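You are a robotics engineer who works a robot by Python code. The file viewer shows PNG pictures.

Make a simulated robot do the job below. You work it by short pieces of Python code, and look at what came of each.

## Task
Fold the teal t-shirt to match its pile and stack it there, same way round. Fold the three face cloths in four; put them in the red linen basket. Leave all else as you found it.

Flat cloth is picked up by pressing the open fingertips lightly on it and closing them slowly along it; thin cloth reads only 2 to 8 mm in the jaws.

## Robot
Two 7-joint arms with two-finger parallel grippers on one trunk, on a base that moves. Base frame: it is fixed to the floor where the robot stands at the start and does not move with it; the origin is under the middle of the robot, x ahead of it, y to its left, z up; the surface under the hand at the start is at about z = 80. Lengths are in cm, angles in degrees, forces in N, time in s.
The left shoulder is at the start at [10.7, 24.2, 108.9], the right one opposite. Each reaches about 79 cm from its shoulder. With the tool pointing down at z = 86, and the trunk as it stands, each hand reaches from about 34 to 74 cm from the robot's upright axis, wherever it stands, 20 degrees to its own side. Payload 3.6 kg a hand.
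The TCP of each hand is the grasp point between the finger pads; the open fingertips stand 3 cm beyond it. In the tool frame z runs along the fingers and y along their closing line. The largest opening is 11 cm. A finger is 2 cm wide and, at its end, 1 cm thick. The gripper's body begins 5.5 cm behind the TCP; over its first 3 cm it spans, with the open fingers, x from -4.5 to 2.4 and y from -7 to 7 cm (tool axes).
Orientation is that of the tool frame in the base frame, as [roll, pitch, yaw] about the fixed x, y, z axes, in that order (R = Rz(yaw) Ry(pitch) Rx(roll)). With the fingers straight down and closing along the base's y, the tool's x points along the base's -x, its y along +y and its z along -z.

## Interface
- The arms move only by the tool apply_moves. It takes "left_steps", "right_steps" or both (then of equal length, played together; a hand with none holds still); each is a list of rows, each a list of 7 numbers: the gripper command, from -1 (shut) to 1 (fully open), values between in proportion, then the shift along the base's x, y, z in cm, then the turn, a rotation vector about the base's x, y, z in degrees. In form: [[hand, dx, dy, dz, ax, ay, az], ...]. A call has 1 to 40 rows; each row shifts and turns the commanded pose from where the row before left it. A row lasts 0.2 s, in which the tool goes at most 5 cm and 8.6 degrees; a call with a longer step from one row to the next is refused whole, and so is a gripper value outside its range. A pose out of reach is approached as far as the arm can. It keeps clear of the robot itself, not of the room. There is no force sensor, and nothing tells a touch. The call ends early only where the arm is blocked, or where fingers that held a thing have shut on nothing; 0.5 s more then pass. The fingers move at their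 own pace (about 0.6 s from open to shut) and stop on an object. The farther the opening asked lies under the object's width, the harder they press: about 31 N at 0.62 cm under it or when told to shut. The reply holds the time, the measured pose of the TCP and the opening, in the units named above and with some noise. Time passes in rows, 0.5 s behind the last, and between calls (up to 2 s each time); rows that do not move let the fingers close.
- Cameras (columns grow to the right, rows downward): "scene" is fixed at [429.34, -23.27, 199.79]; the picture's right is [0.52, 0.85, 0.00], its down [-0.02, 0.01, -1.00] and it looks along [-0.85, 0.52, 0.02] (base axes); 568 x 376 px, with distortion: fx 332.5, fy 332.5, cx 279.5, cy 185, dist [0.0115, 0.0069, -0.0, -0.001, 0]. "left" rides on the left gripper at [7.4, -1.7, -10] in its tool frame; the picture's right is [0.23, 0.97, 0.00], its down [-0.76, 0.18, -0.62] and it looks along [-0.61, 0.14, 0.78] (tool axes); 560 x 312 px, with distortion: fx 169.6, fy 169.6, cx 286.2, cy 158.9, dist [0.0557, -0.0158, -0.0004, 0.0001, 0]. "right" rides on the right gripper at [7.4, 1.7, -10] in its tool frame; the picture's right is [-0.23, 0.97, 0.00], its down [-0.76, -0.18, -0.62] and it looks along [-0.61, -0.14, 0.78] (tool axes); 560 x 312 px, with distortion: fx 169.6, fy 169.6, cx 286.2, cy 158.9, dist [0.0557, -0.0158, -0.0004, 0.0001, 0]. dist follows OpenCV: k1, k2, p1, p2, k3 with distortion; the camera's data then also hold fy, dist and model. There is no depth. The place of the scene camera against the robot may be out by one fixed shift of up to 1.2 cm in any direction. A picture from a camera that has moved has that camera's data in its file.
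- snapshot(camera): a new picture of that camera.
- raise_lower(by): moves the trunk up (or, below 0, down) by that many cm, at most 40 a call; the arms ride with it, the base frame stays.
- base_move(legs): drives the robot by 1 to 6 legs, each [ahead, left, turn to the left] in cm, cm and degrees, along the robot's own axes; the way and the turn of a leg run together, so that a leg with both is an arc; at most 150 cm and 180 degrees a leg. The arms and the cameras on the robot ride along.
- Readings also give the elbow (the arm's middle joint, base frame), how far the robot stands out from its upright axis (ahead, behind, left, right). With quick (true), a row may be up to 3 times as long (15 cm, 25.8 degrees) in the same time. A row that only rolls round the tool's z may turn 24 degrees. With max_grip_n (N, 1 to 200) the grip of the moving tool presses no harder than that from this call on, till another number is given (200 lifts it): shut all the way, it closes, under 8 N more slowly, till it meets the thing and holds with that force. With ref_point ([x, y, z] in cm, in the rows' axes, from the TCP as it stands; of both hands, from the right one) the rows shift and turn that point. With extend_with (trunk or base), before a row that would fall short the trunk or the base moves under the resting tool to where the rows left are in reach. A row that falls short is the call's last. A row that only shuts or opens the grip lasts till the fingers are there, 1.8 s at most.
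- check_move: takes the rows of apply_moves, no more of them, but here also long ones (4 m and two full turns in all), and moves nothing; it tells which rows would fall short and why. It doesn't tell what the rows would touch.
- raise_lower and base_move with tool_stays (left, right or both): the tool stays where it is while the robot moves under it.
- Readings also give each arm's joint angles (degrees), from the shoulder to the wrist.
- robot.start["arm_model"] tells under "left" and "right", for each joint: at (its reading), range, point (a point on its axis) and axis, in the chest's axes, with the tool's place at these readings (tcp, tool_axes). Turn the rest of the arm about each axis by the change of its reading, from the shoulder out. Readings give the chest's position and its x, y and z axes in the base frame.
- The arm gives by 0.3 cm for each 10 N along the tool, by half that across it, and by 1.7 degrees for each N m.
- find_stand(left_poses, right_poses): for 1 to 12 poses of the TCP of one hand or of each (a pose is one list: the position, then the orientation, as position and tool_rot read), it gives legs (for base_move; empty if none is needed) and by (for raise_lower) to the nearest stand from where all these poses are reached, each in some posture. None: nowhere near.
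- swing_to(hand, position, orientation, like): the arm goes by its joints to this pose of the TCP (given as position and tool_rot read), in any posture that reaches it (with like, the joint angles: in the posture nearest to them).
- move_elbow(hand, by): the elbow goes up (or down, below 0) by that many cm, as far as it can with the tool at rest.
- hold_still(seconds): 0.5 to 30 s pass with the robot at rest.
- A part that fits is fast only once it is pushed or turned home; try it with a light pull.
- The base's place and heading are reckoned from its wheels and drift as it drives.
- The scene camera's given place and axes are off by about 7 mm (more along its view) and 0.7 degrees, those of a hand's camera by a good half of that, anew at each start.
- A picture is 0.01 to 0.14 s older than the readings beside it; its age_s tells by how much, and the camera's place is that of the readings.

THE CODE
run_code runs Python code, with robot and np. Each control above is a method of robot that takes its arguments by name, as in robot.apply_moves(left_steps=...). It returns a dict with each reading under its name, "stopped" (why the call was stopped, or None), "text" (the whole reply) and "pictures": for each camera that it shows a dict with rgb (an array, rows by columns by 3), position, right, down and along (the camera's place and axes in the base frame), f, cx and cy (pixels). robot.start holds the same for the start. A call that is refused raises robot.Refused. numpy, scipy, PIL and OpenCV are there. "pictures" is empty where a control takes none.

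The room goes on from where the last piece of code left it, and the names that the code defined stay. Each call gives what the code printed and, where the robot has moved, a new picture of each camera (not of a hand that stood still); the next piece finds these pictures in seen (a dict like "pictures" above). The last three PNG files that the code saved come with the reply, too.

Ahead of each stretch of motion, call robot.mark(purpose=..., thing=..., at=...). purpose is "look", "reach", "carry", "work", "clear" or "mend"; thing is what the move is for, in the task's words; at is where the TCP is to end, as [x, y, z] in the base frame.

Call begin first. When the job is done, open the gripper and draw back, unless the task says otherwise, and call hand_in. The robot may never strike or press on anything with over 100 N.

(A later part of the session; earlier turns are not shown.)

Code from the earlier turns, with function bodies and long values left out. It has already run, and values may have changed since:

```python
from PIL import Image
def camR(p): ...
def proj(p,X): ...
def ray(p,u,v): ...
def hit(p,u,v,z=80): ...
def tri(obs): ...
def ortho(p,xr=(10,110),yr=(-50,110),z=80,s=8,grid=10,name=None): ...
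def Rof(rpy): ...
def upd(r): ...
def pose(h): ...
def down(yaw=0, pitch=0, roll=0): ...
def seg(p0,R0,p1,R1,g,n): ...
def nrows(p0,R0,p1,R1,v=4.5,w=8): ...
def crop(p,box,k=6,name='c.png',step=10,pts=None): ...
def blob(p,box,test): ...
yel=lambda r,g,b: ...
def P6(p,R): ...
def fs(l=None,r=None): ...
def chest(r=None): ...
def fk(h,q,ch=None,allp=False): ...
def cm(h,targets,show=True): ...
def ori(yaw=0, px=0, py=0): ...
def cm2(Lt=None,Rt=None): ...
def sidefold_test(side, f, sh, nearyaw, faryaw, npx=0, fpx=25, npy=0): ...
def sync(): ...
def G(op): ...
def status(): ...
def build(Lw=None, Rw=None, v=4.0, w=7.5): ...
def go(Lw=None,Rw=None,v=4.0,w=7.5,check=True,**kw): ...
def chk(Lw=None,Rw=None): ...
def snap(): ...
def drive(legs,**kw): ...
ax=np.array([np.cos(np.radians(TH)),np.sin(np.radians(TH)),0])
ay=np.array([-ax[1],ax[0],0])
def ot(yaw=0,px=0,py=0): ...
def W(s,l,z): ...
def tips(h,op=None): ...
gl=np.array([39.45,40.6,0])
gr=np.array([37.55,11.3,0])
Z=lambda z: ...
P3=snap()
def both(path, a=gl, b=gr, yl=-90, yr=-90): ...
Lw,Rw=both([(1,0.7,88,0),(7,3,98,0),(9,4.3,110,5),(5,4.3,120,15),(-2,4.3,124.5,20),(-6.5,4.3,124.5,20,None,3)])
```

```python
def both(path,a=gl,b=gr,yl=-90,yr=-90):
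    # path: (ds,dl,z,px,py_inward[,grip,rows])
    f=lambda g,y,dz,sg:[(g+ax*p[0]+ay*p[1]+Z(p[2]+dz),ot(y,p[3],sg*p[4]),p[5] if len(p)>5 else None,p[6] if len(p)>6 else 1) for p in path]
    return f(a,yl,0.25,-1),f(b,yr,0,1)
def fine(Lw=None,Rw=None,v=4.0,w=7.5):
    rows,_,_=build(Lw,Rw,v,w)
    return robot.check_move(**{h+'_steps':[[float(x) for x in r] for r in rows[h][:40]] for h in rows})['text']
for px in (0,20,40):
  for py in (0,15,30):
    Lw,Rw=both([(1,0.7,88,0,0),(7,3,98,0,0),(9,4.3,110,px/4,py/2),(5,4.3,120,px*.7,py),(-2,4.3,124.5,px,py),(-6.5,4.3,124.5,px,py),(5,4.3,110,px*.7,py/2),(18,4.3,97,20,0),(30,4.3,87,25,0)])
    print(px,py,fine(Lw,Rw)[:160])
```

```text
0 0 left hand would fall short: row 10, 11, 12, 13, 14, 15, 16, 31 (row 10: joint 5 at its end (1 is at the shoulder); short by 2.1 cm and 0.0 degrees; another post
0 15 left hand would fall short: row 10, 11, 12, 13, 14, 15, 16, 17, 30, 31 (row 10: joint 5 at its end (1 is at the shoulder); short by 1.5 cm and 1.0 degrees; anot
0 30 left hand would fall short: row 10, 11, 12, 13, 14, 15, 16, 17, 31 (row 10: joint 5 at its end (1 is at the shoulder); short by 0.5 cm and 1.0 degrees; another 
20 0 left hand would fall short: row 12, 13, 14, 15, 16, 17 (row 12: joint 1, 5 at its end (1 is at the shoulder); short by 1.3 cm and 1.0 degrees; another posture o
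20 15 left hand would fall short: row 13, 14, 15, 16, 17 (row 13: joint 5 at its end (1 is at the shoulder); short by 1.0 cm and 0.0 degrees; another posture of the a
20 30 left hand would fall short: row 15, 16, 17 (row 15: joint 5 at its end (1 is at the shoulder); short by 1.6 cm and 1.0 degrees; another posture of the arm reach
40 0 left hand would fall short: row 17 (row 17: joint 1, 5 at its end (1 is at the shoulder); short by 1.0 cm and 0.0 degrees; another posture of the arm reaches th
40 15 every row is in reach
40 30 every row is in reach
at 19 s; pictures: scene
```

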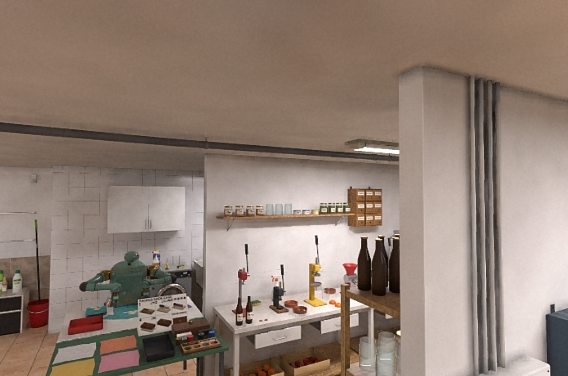

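```python
def T(tip,R,g=None,n=1): return (np.asarray(tip,float)-R.apply([0,0,3]),R,g,n)
def both(path,a=gl,b=gr,yl=-90,yr=-90):
    # path of the fingertips: (ds,dl,z,px,py_inward[,grip,rows])
    f=lambda g,y,dz,sg:[T(g+ax*p[0]+ay*p[1]+Z(p[2]+dz),ot(y,p[3],sg*p[4]),p[5] if len(p)>5 else None,p[6] if len(p)>6 else 1) for p in path]
    return f(a,yl,0.25,-1),f(b,yr,0,1)
for px,py in((45,0),(45,8),(50,0),(50,10),(42,15)):
    up=[(1,0.7,85,0,0),(7,3,95,5,0),(10,4.3,107,18,py/2),(6,4.3,117,px*.75,py),(-1,4.3,121.5,px,py),(-6,4.3,121.5,px,py,None,3)]
    Lw,Rw=both(up+[(5,4.3,107,px*.7,py/2),(18,4.3,94,25,0),(30,4.3,84,25,0)])
    t=fine(Lw,Rw); print(px,py,t[:160])
    if 'every' in t: break
else: raise RuntimeError
Lw,Rw=both(up)
robot.mark(purpose='work',thing='teal t-shirt: turn it over',at=list(map(float,Lw[-1][0])))
go(Lw,Rw,v=3)
P4=snap()
Image.fromarray(P4['left']['rgb']).resize((1400,780),Image.LANCZOS).save('l.png')
def scene(name='s.png',box=(60,235,200,345),k=9):
    p=robot.snapshot(camera='scene')['pictures']['scene']; crop(p,box,k=k,name=name,step=1000); return p
sc=scene()
```

```text
45 0 left hand would fall short: row 18 (row 18: joint 1, 5 at its end (1 is at the shoulder); short by 0.6 cm and 0.0 degrees; another posture of the arm reaches th
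45 8 every row is in reach
left [31.51, 45.54, 123.9] [134.9, 8.1, 86.2] op 0.32 err [-0.12 -0.16  0.05] q [163.7, 56.3, -69.7, 133.7, 164.0, -125.7, 43.1]
right [29.83, 15.73, 123.66] [135.1, -8.3, 86.2] op 0.32 err [ 0.13 -0.08  0.06] q [155.3, 31.6, -62.3, 128.6, -115.1, 132.0, -29.9]
base [0.04, 27.2, -3.4] chest [8.79, 26.89, 109.43] t 24.6
at 25 s; pictures: scene, right, left, l.png, s.png
```

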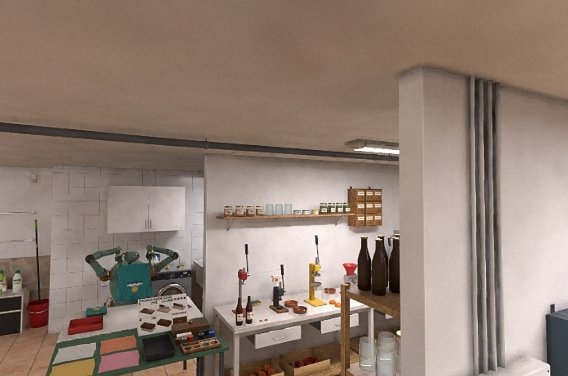

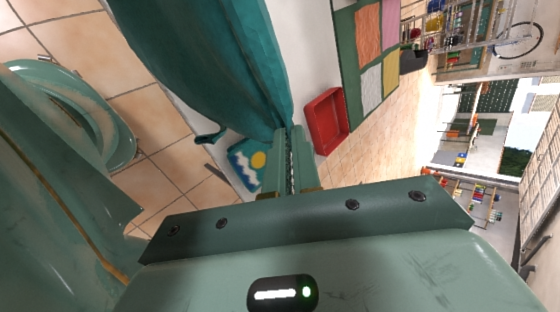

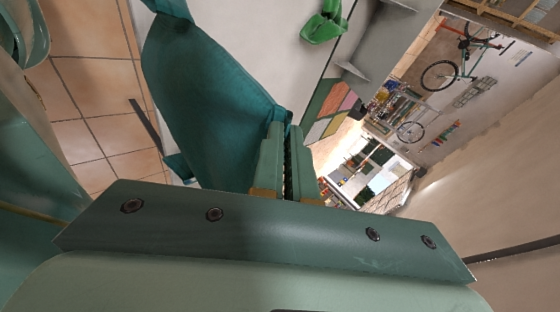

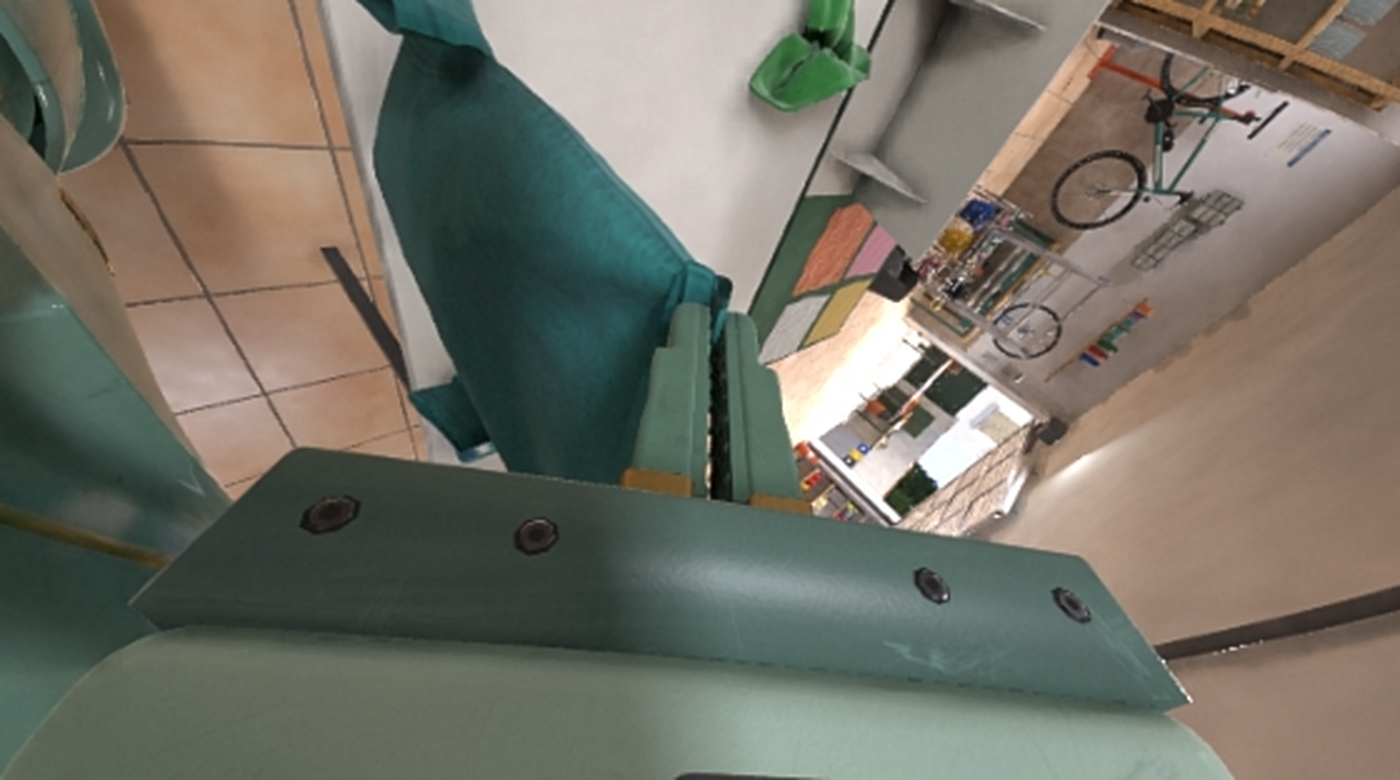

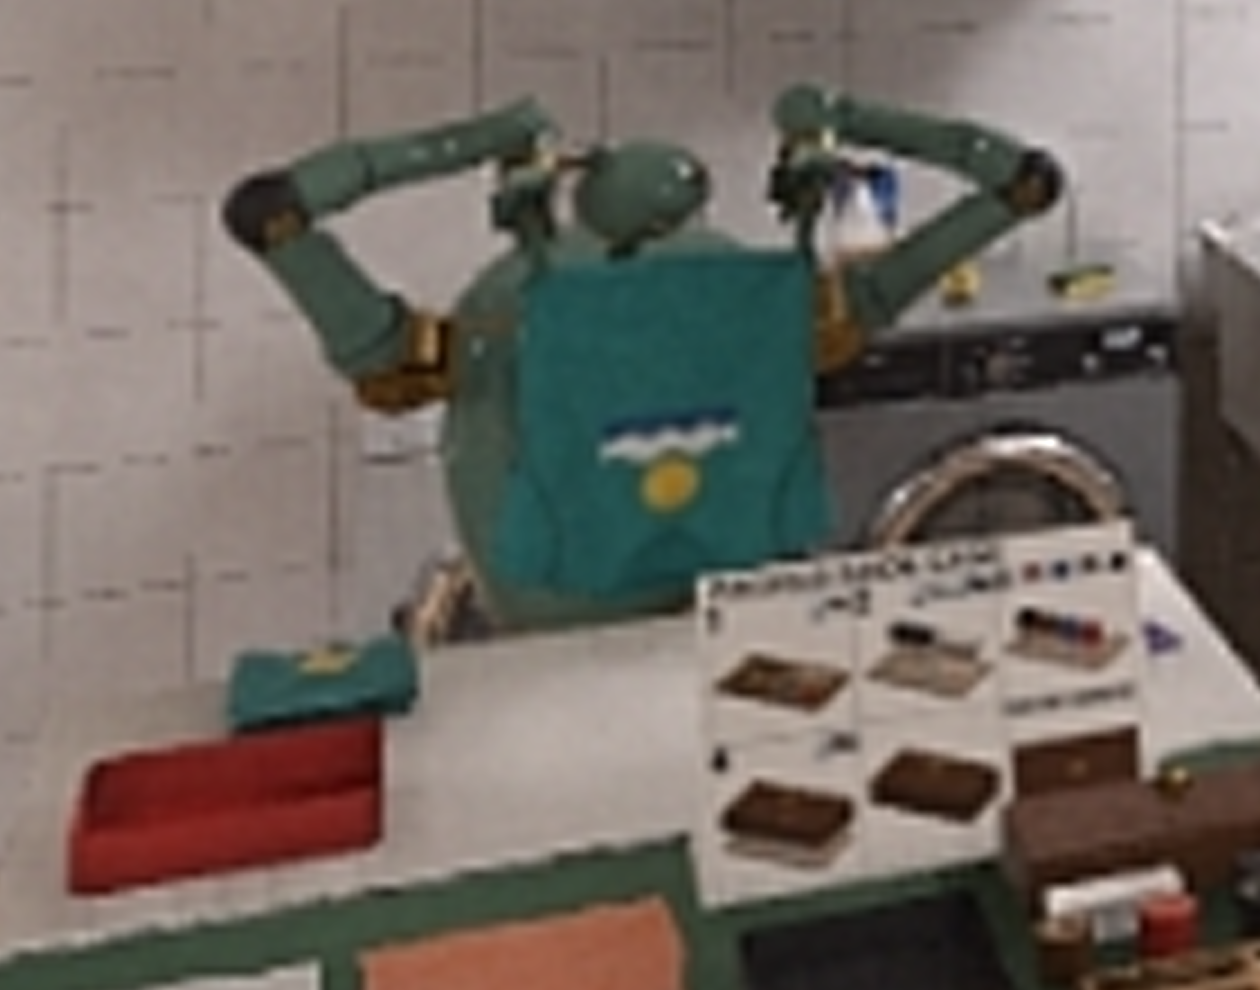

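```python
Lw,Rw=both([(-3.5,4.3,117,42,8),(5,4.3,108.7,32,4),(18,4.3,95.8,24,0),(28,4.3,86.3,20,0),(33.5,4.3,82,18,0,None,3)])
robot.mark(purpose='work',thing='teal t-shirt: lay it print down',at=list(map(float,Lw[-1][0])))
go(Lw,Rw,v=2.6)
P4=snap()
Image.fromarray(P4['left']['rgb']).resize((1400,780),Image.LANCZOS).save('l.png')
Image.fromarray(P4['right']['rgb']).resize((1400,780),Image.LANCZOS).save('r.png')
sc=scene()
```

```text
left [72.18, 42.63, 85.11] [161.9, -0.2, 86.2] op 0.32 err [-0.05 -0.22  0.01] q [90.0, 22.6, -73.1, 59.6, 90.7, -93.5, -26.9]
right [70.48, 13.48, 84.89] [161.9, 0.0, 86.3] op 0.32 err [ 0.15 -0.07  0.04] q [99.3, 9.5, -93.5, 50.8, -127.7, 83.5, -69.4]
base [0.04, 27.2, -3.4] chest [8.81, 26.89, 109.45] t 30.4
at 31 s; pictures: scene, right, left, l.png, r.png, s.png
```

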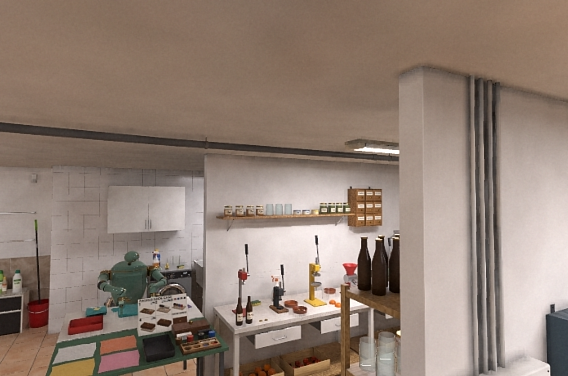

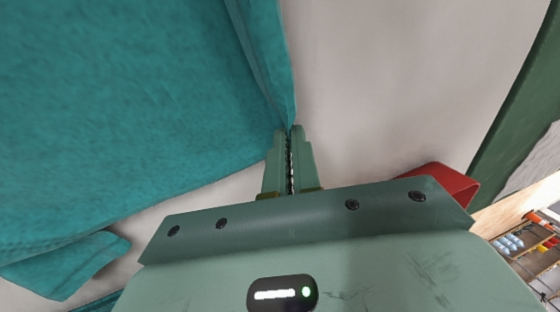

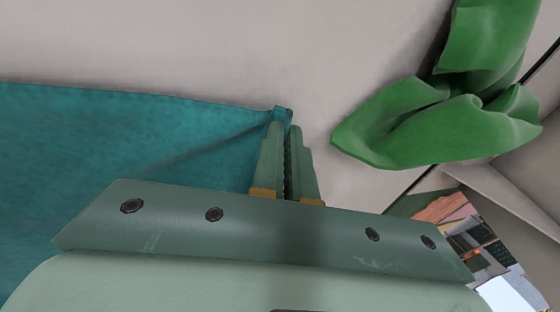

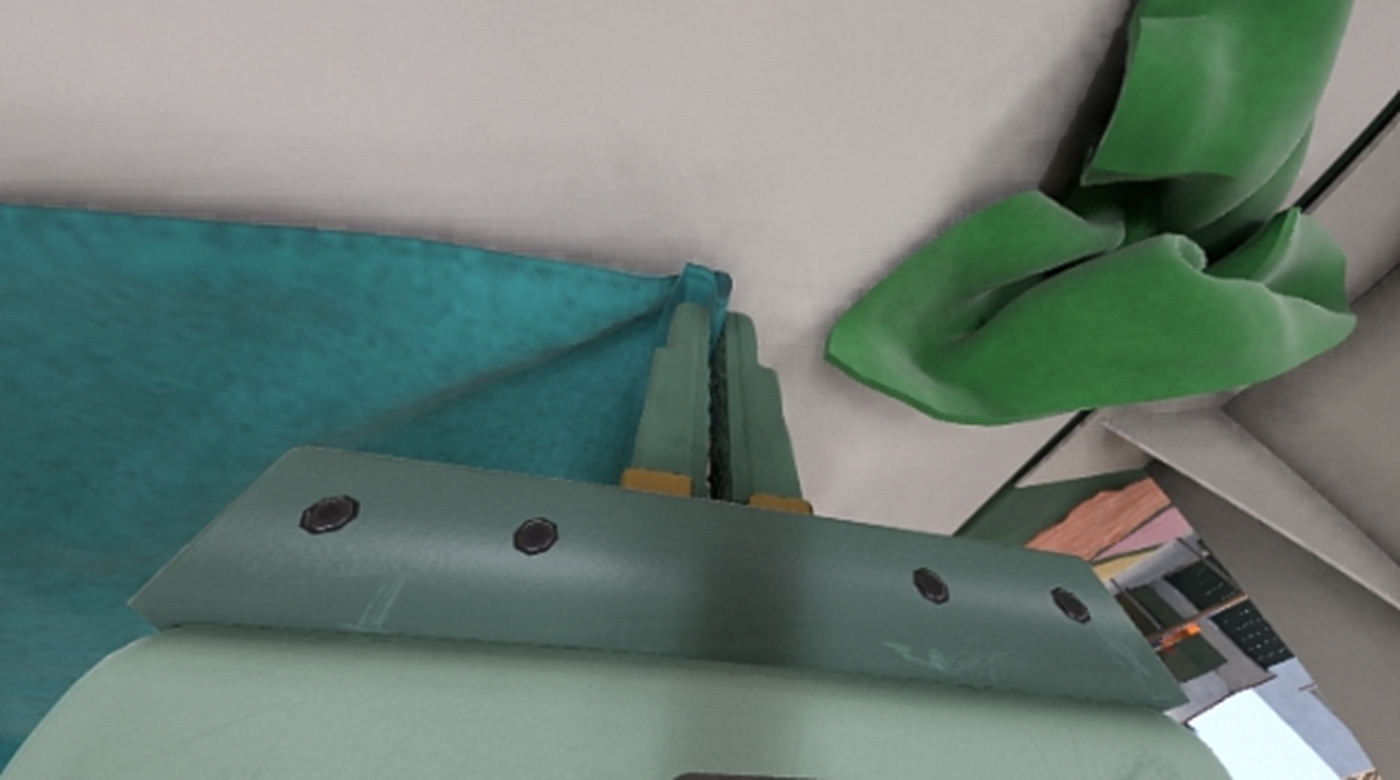

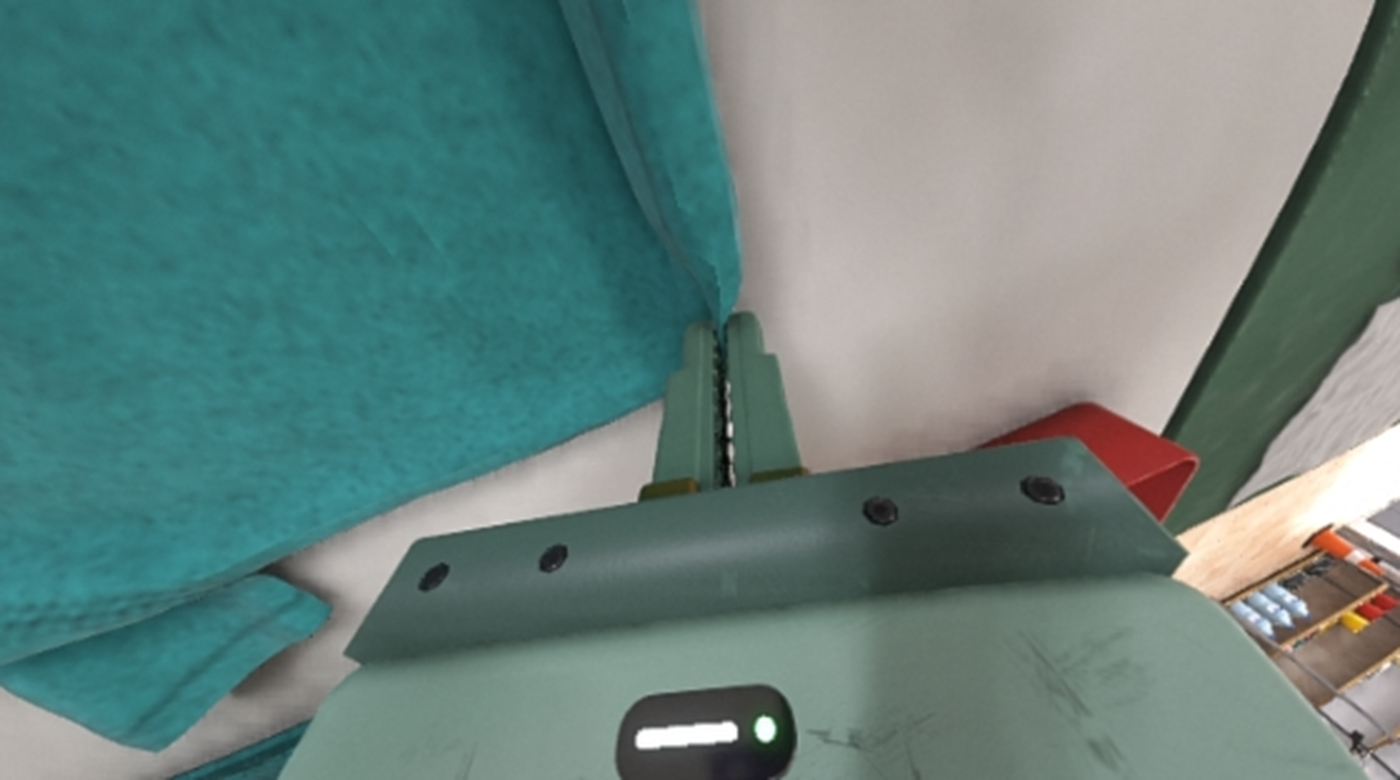

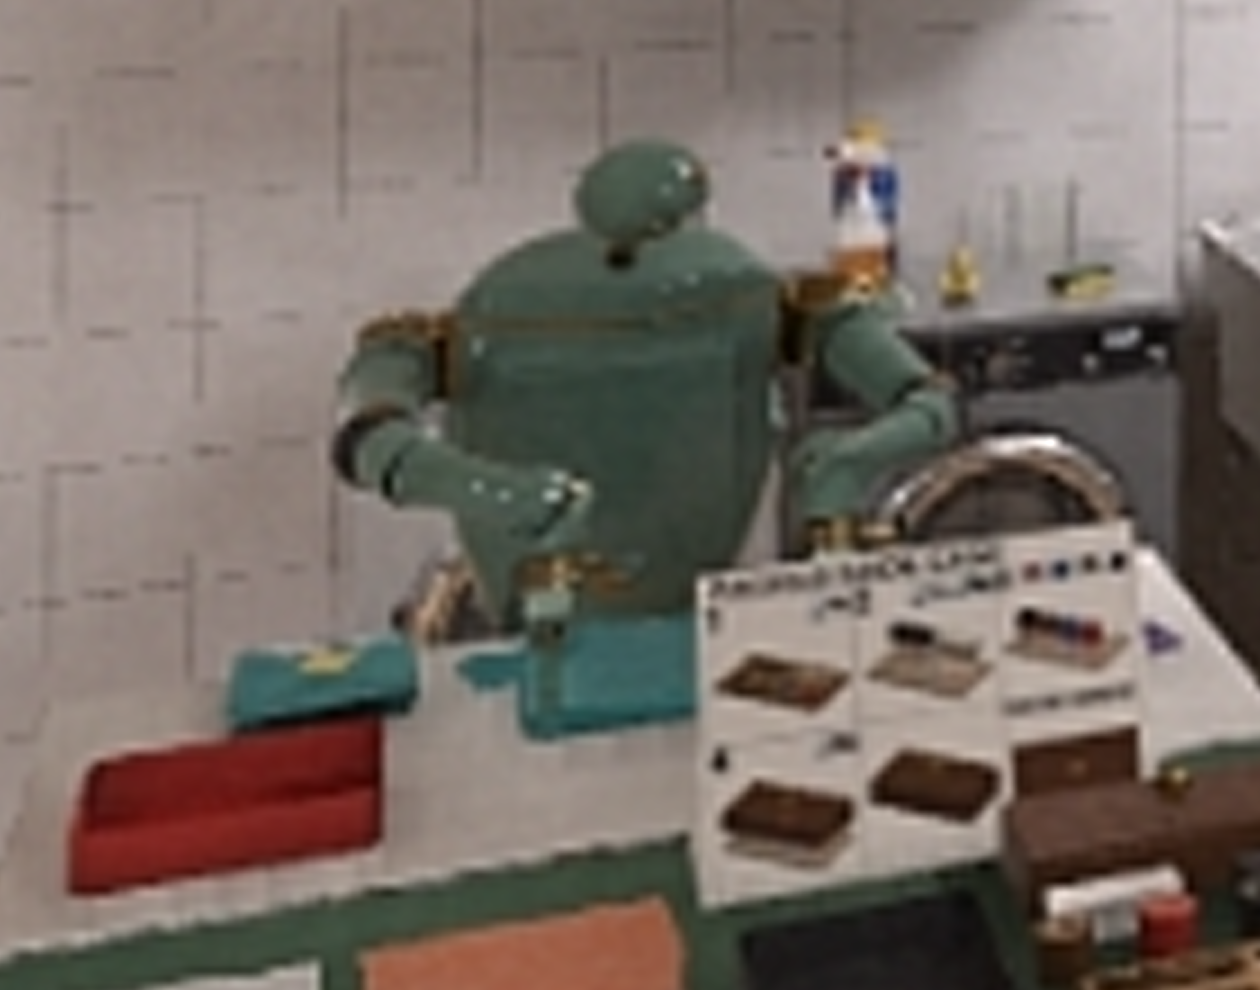

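```python
Lw,Rw=both([(34.3,4.3,81.7,20,0,G(3),2),(35.8,4.3,81.7,22,0,G(4),3)])
robot.mark(purpose='clear',thing='teal t-shirt',at=list(map(float,Lw[-1][0])))
go(Lw,Rw,v=2.6)
P4=snap()
```

```text
left [74.34, 42.56, 84.75] [158.3, 0.1, 86.6] op 4.03 err [ 0.01 -0.15  0.02] q [89.8, 20.2, -72.5, 54.2, 85.9, -87.5, -31.2]
right [72.6, 13.38, 84.5] [158.2, 0.1, 86.4] op 4.0 err [ 0.17 -0.03  0.02] q [98.2, 6.7, -92.9, 44.4, -128.4, 78.7, -70.4]
base [0.04, 27.2, -3.4] chest [8.82, 26.89, 109.45] t 32.4
at 32 s; pictures: scene, right, left
```

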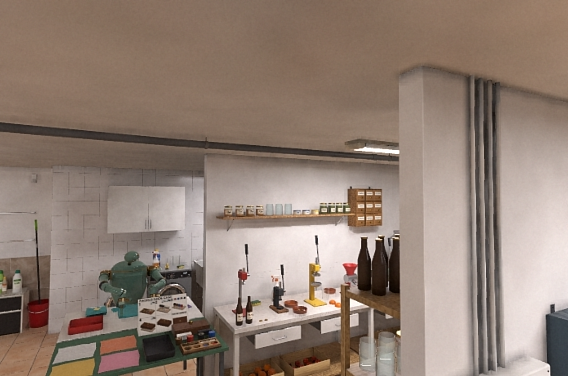

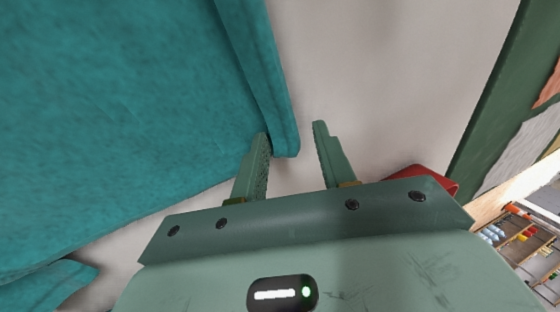

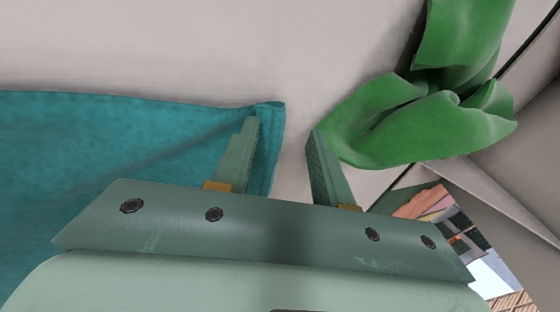

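```python
crop(P4['left'],(180,70,360,200),k=7,name='l.png');crop(P4['right'],(170,0,360,200),k=6,name='r.png')
ortho(P4['right'],xr=(25,90),yr=(-10,30),s=16,grid=5,name='a.png')
```

```text
at 32 s; pictures: l.png, r.png, a.png
```

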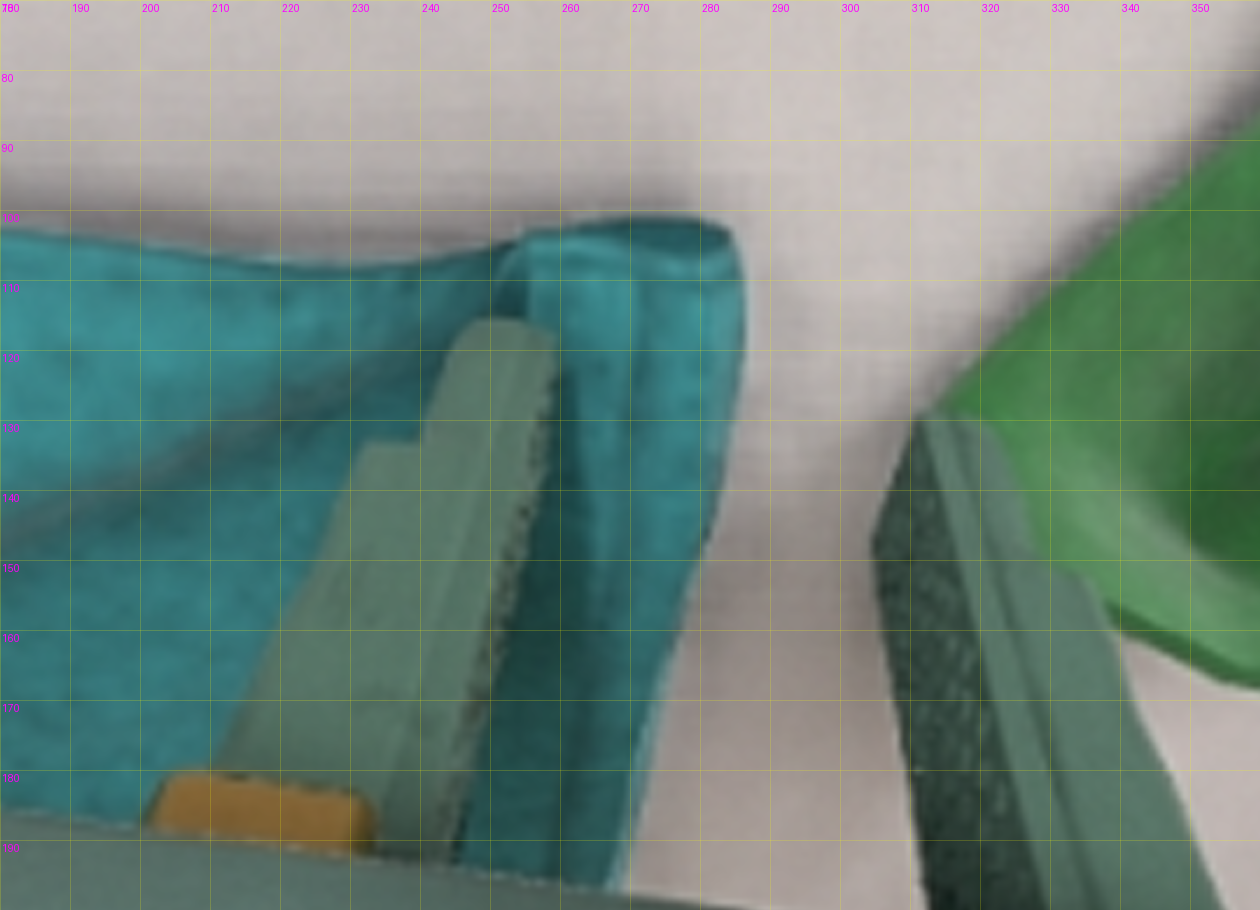

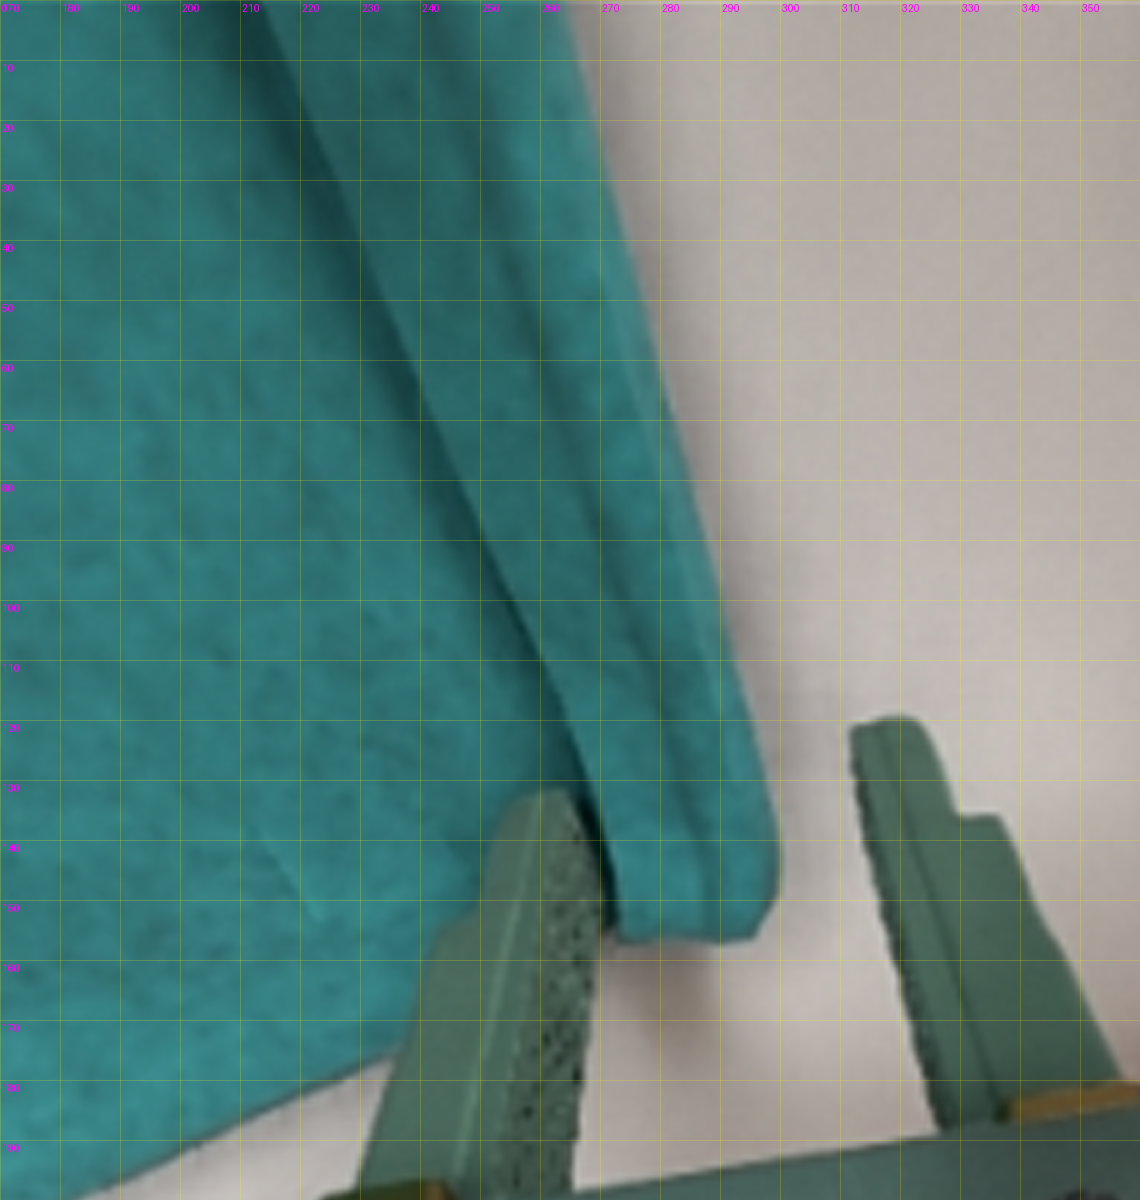

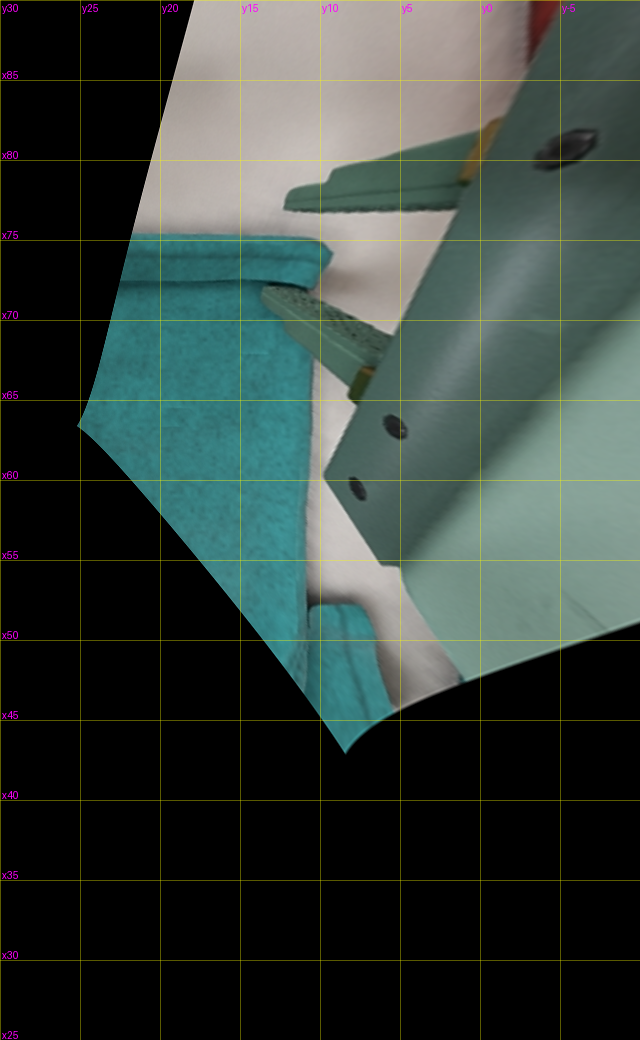

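```python
Lw,Rw=both([(36.6,4.3,82.2,27,0,G(3.6),2),(37.8,4.3,83.0,32,0,G(3.2),2),(39.8,4.3,83.4,35,0,G(3.0),3)])
robot.mark(purpose='mend',thing='teal t-shirt: rolled hem',at=list(map(float,Lw[-1][0])))
go(Lw,Rw,v=2.6)
P4=snap()
crop(P4['left'],(150,50,360,200),k=6,name='l.png');crop(P4['right'],(150,0,360,200),k=5,name='r.png')
```

```text
left [77.71, 42.28, 86.12] [144.9, -0.1, 86.5] op 2.92 err [-0.01 -0.22  0.01] q [88.8, 21.1, -72.7, 56.3, 71.7, -73.6, -31.9]
right [76.0, 13.1, 85.85] [145.2, 0.0, 86.4] op 2.92 err [ 0.18 -0.1  -0.01] q [97.4, 7.7, -92.6, 46.5, -136.2, 67.3, -60.2]
base [0.04, 27.2, -3.4] chest [8.83, 26.88, 109.45] t 34.4
at 34 s; pictures: scene, right, left, l.png, r.png
```

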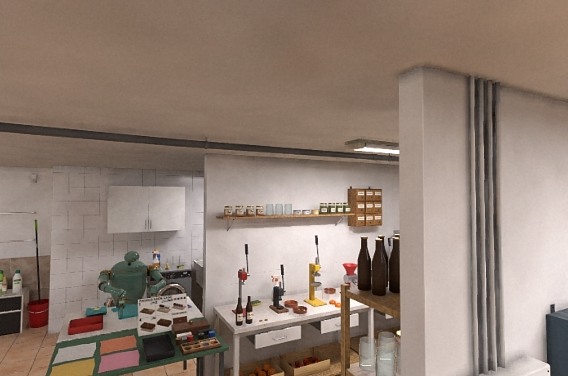

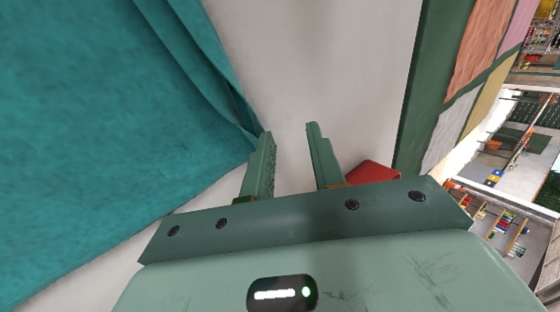

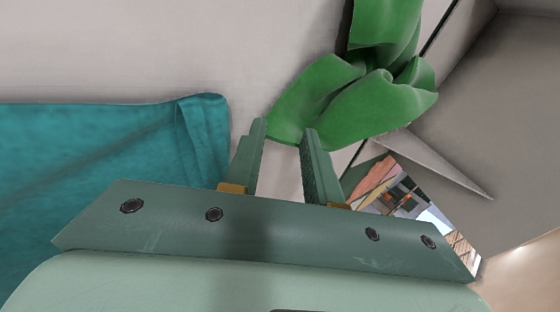

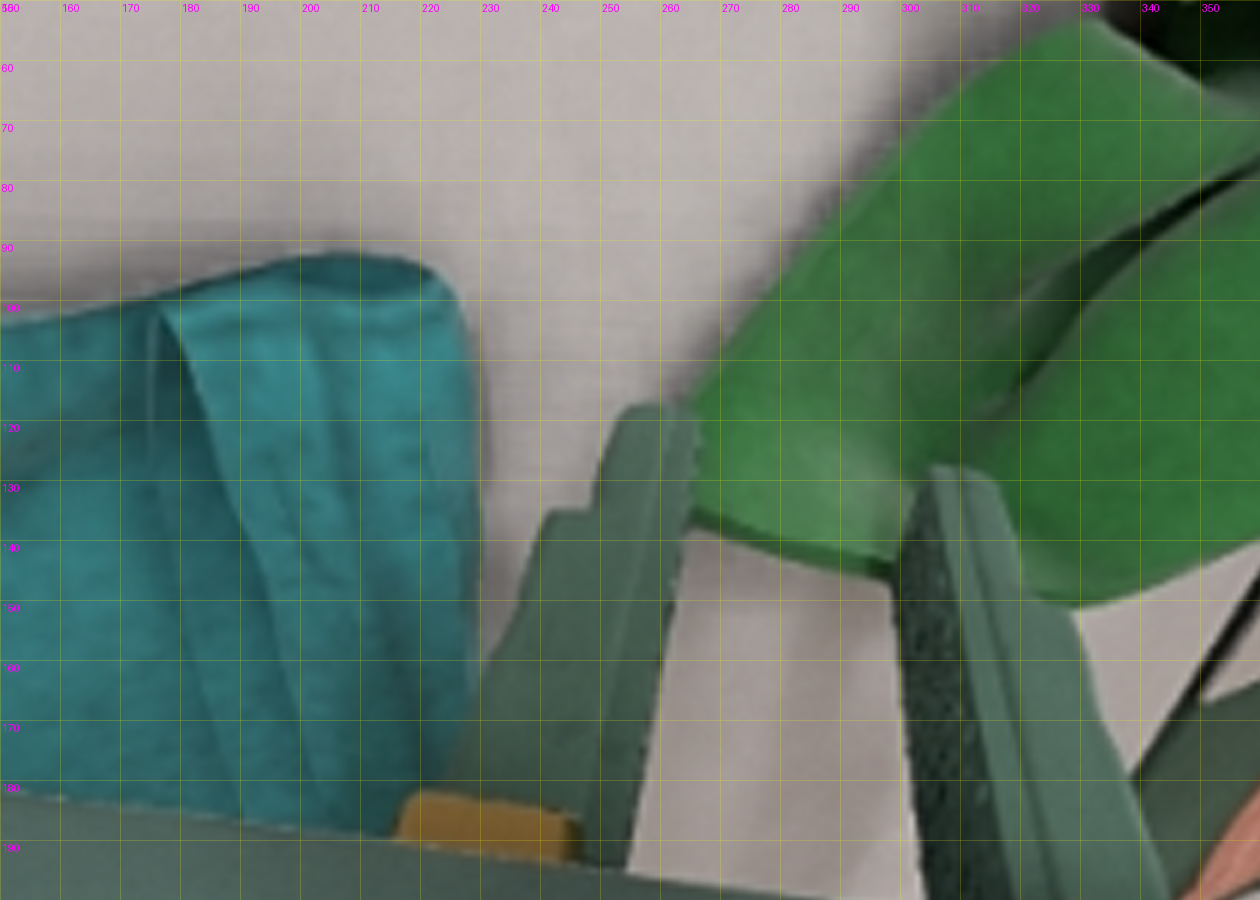

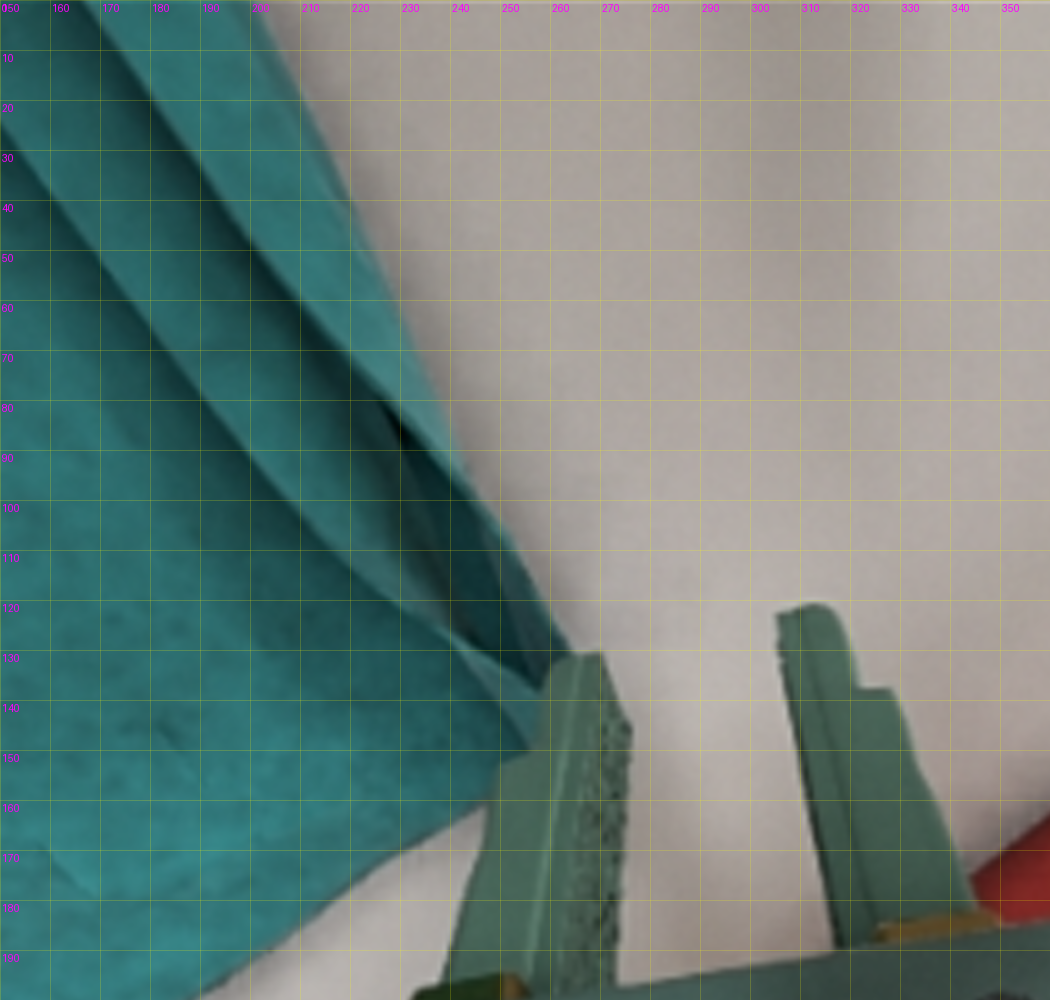

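```python
Lw,Rw=both([(39.8,4.3,87.5,30,0,G(4.0),3)])
robot.mark(purpose='clear',thing='teal t-shirt',at=list(map(float,Lw[-1][0])))
go(Lw,Rw,v=2.6)
P5=snap()
crop(P5['right'],(130,0,360,200),k=5,name='r.png')
```

```text
left [77.87, 42.38, 90.42] [150.1, 0.1, 86.5] op 4.03 err [-0.07 -0.11  0.07] q [93.9, 18.0, -69.9, 50.1, 80.8, -83.5, -35.0]
right [76.18, 13.09, 90.1] [150.0, 0.1, 86.3] op 4.0 err [ 0.14 -0.1   0.  ] q [102.2, 4.4, -91.6, 39.1, -129.5, 74.7, -71.1]
base [0.04, 27.2, -3.4] chest [8.8, 26.89, 109.45] t 35.4
at 35 s; pictures: scene, right, left, r.png
```

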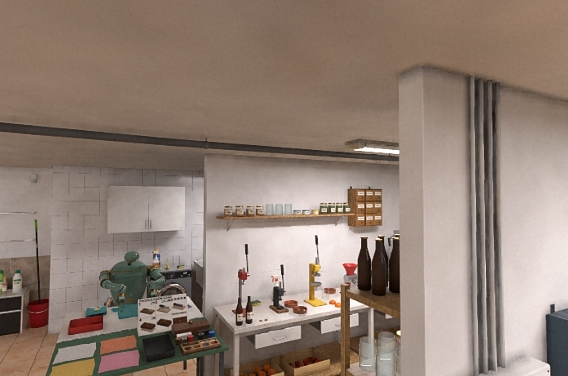

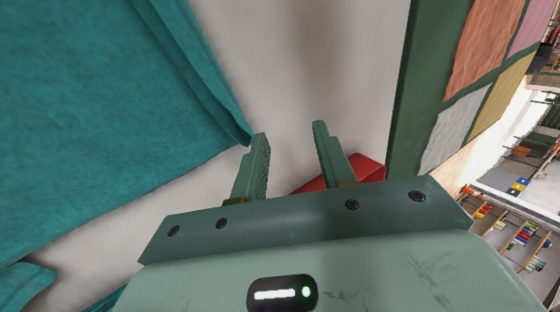

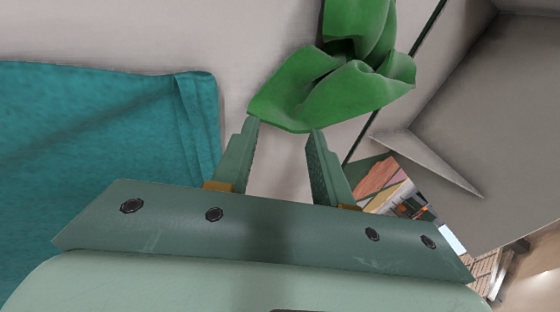

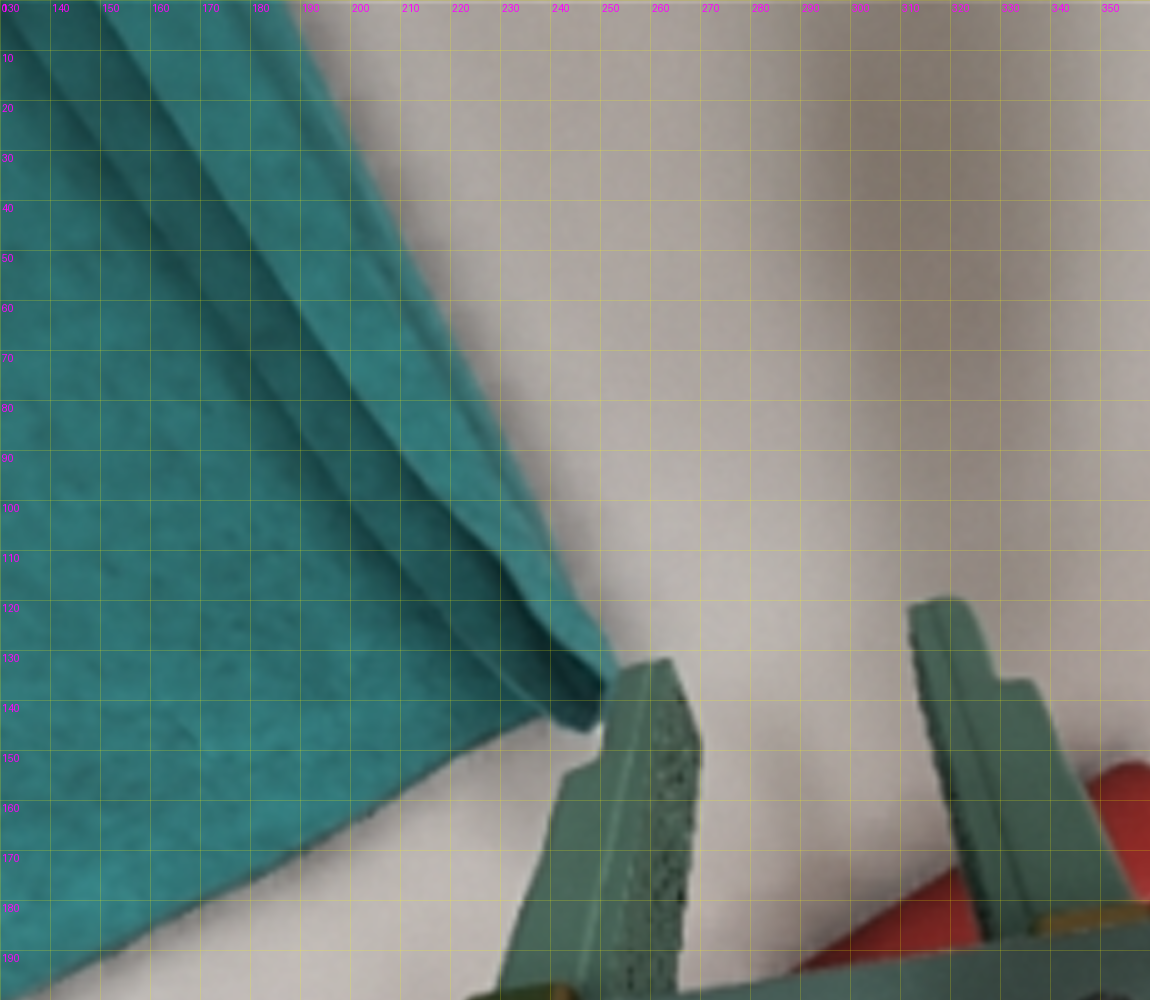

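```python
robot.mark(purpose='clear',thing='teal t-shirt',at=[44,46,108])
go([(np.array([66,44,99.]),ot(-55,15),None),(np.array([44,46,109.]),ot(-12,-3),None)],[(np.array([66,14,99.]),ot(-55,15),None),(np.array([43,13,109.]),ot(0,-3),None)],v=4.5,w=8.4)
P5=snap()
ortho(P5['left'],xr=(25,95),yr=(-10,70),s=14,grid=5,name='l.png');ortho(P5['right'],xr=(25,95),yr=(-20,60),s=14,grid=5,name='r.png')
```

```text
left [44.06, 46.05, 108.92] [-179.4, -2.4, 164.5] op 4.03 err [ 0.06  0.05 -0.08] q [158.8, 44.0, -121.4, 112.7, 163.9, -106.7, 78.5]
right [43.18, 12.98, 109.02] [-179.8, -3.1, 176.2] op 4.0 err [ 0.18 -0.02  0.02] q [135.6, 32.5, -93.0, 105.4, -98.7, 120.2, -146.6]
base [0.04, 27.2, -3.4] chest [8.82, 26.94, 109.45] t 39.1
at 39 s; pictures: scene, right, left, l.png, r.png
```

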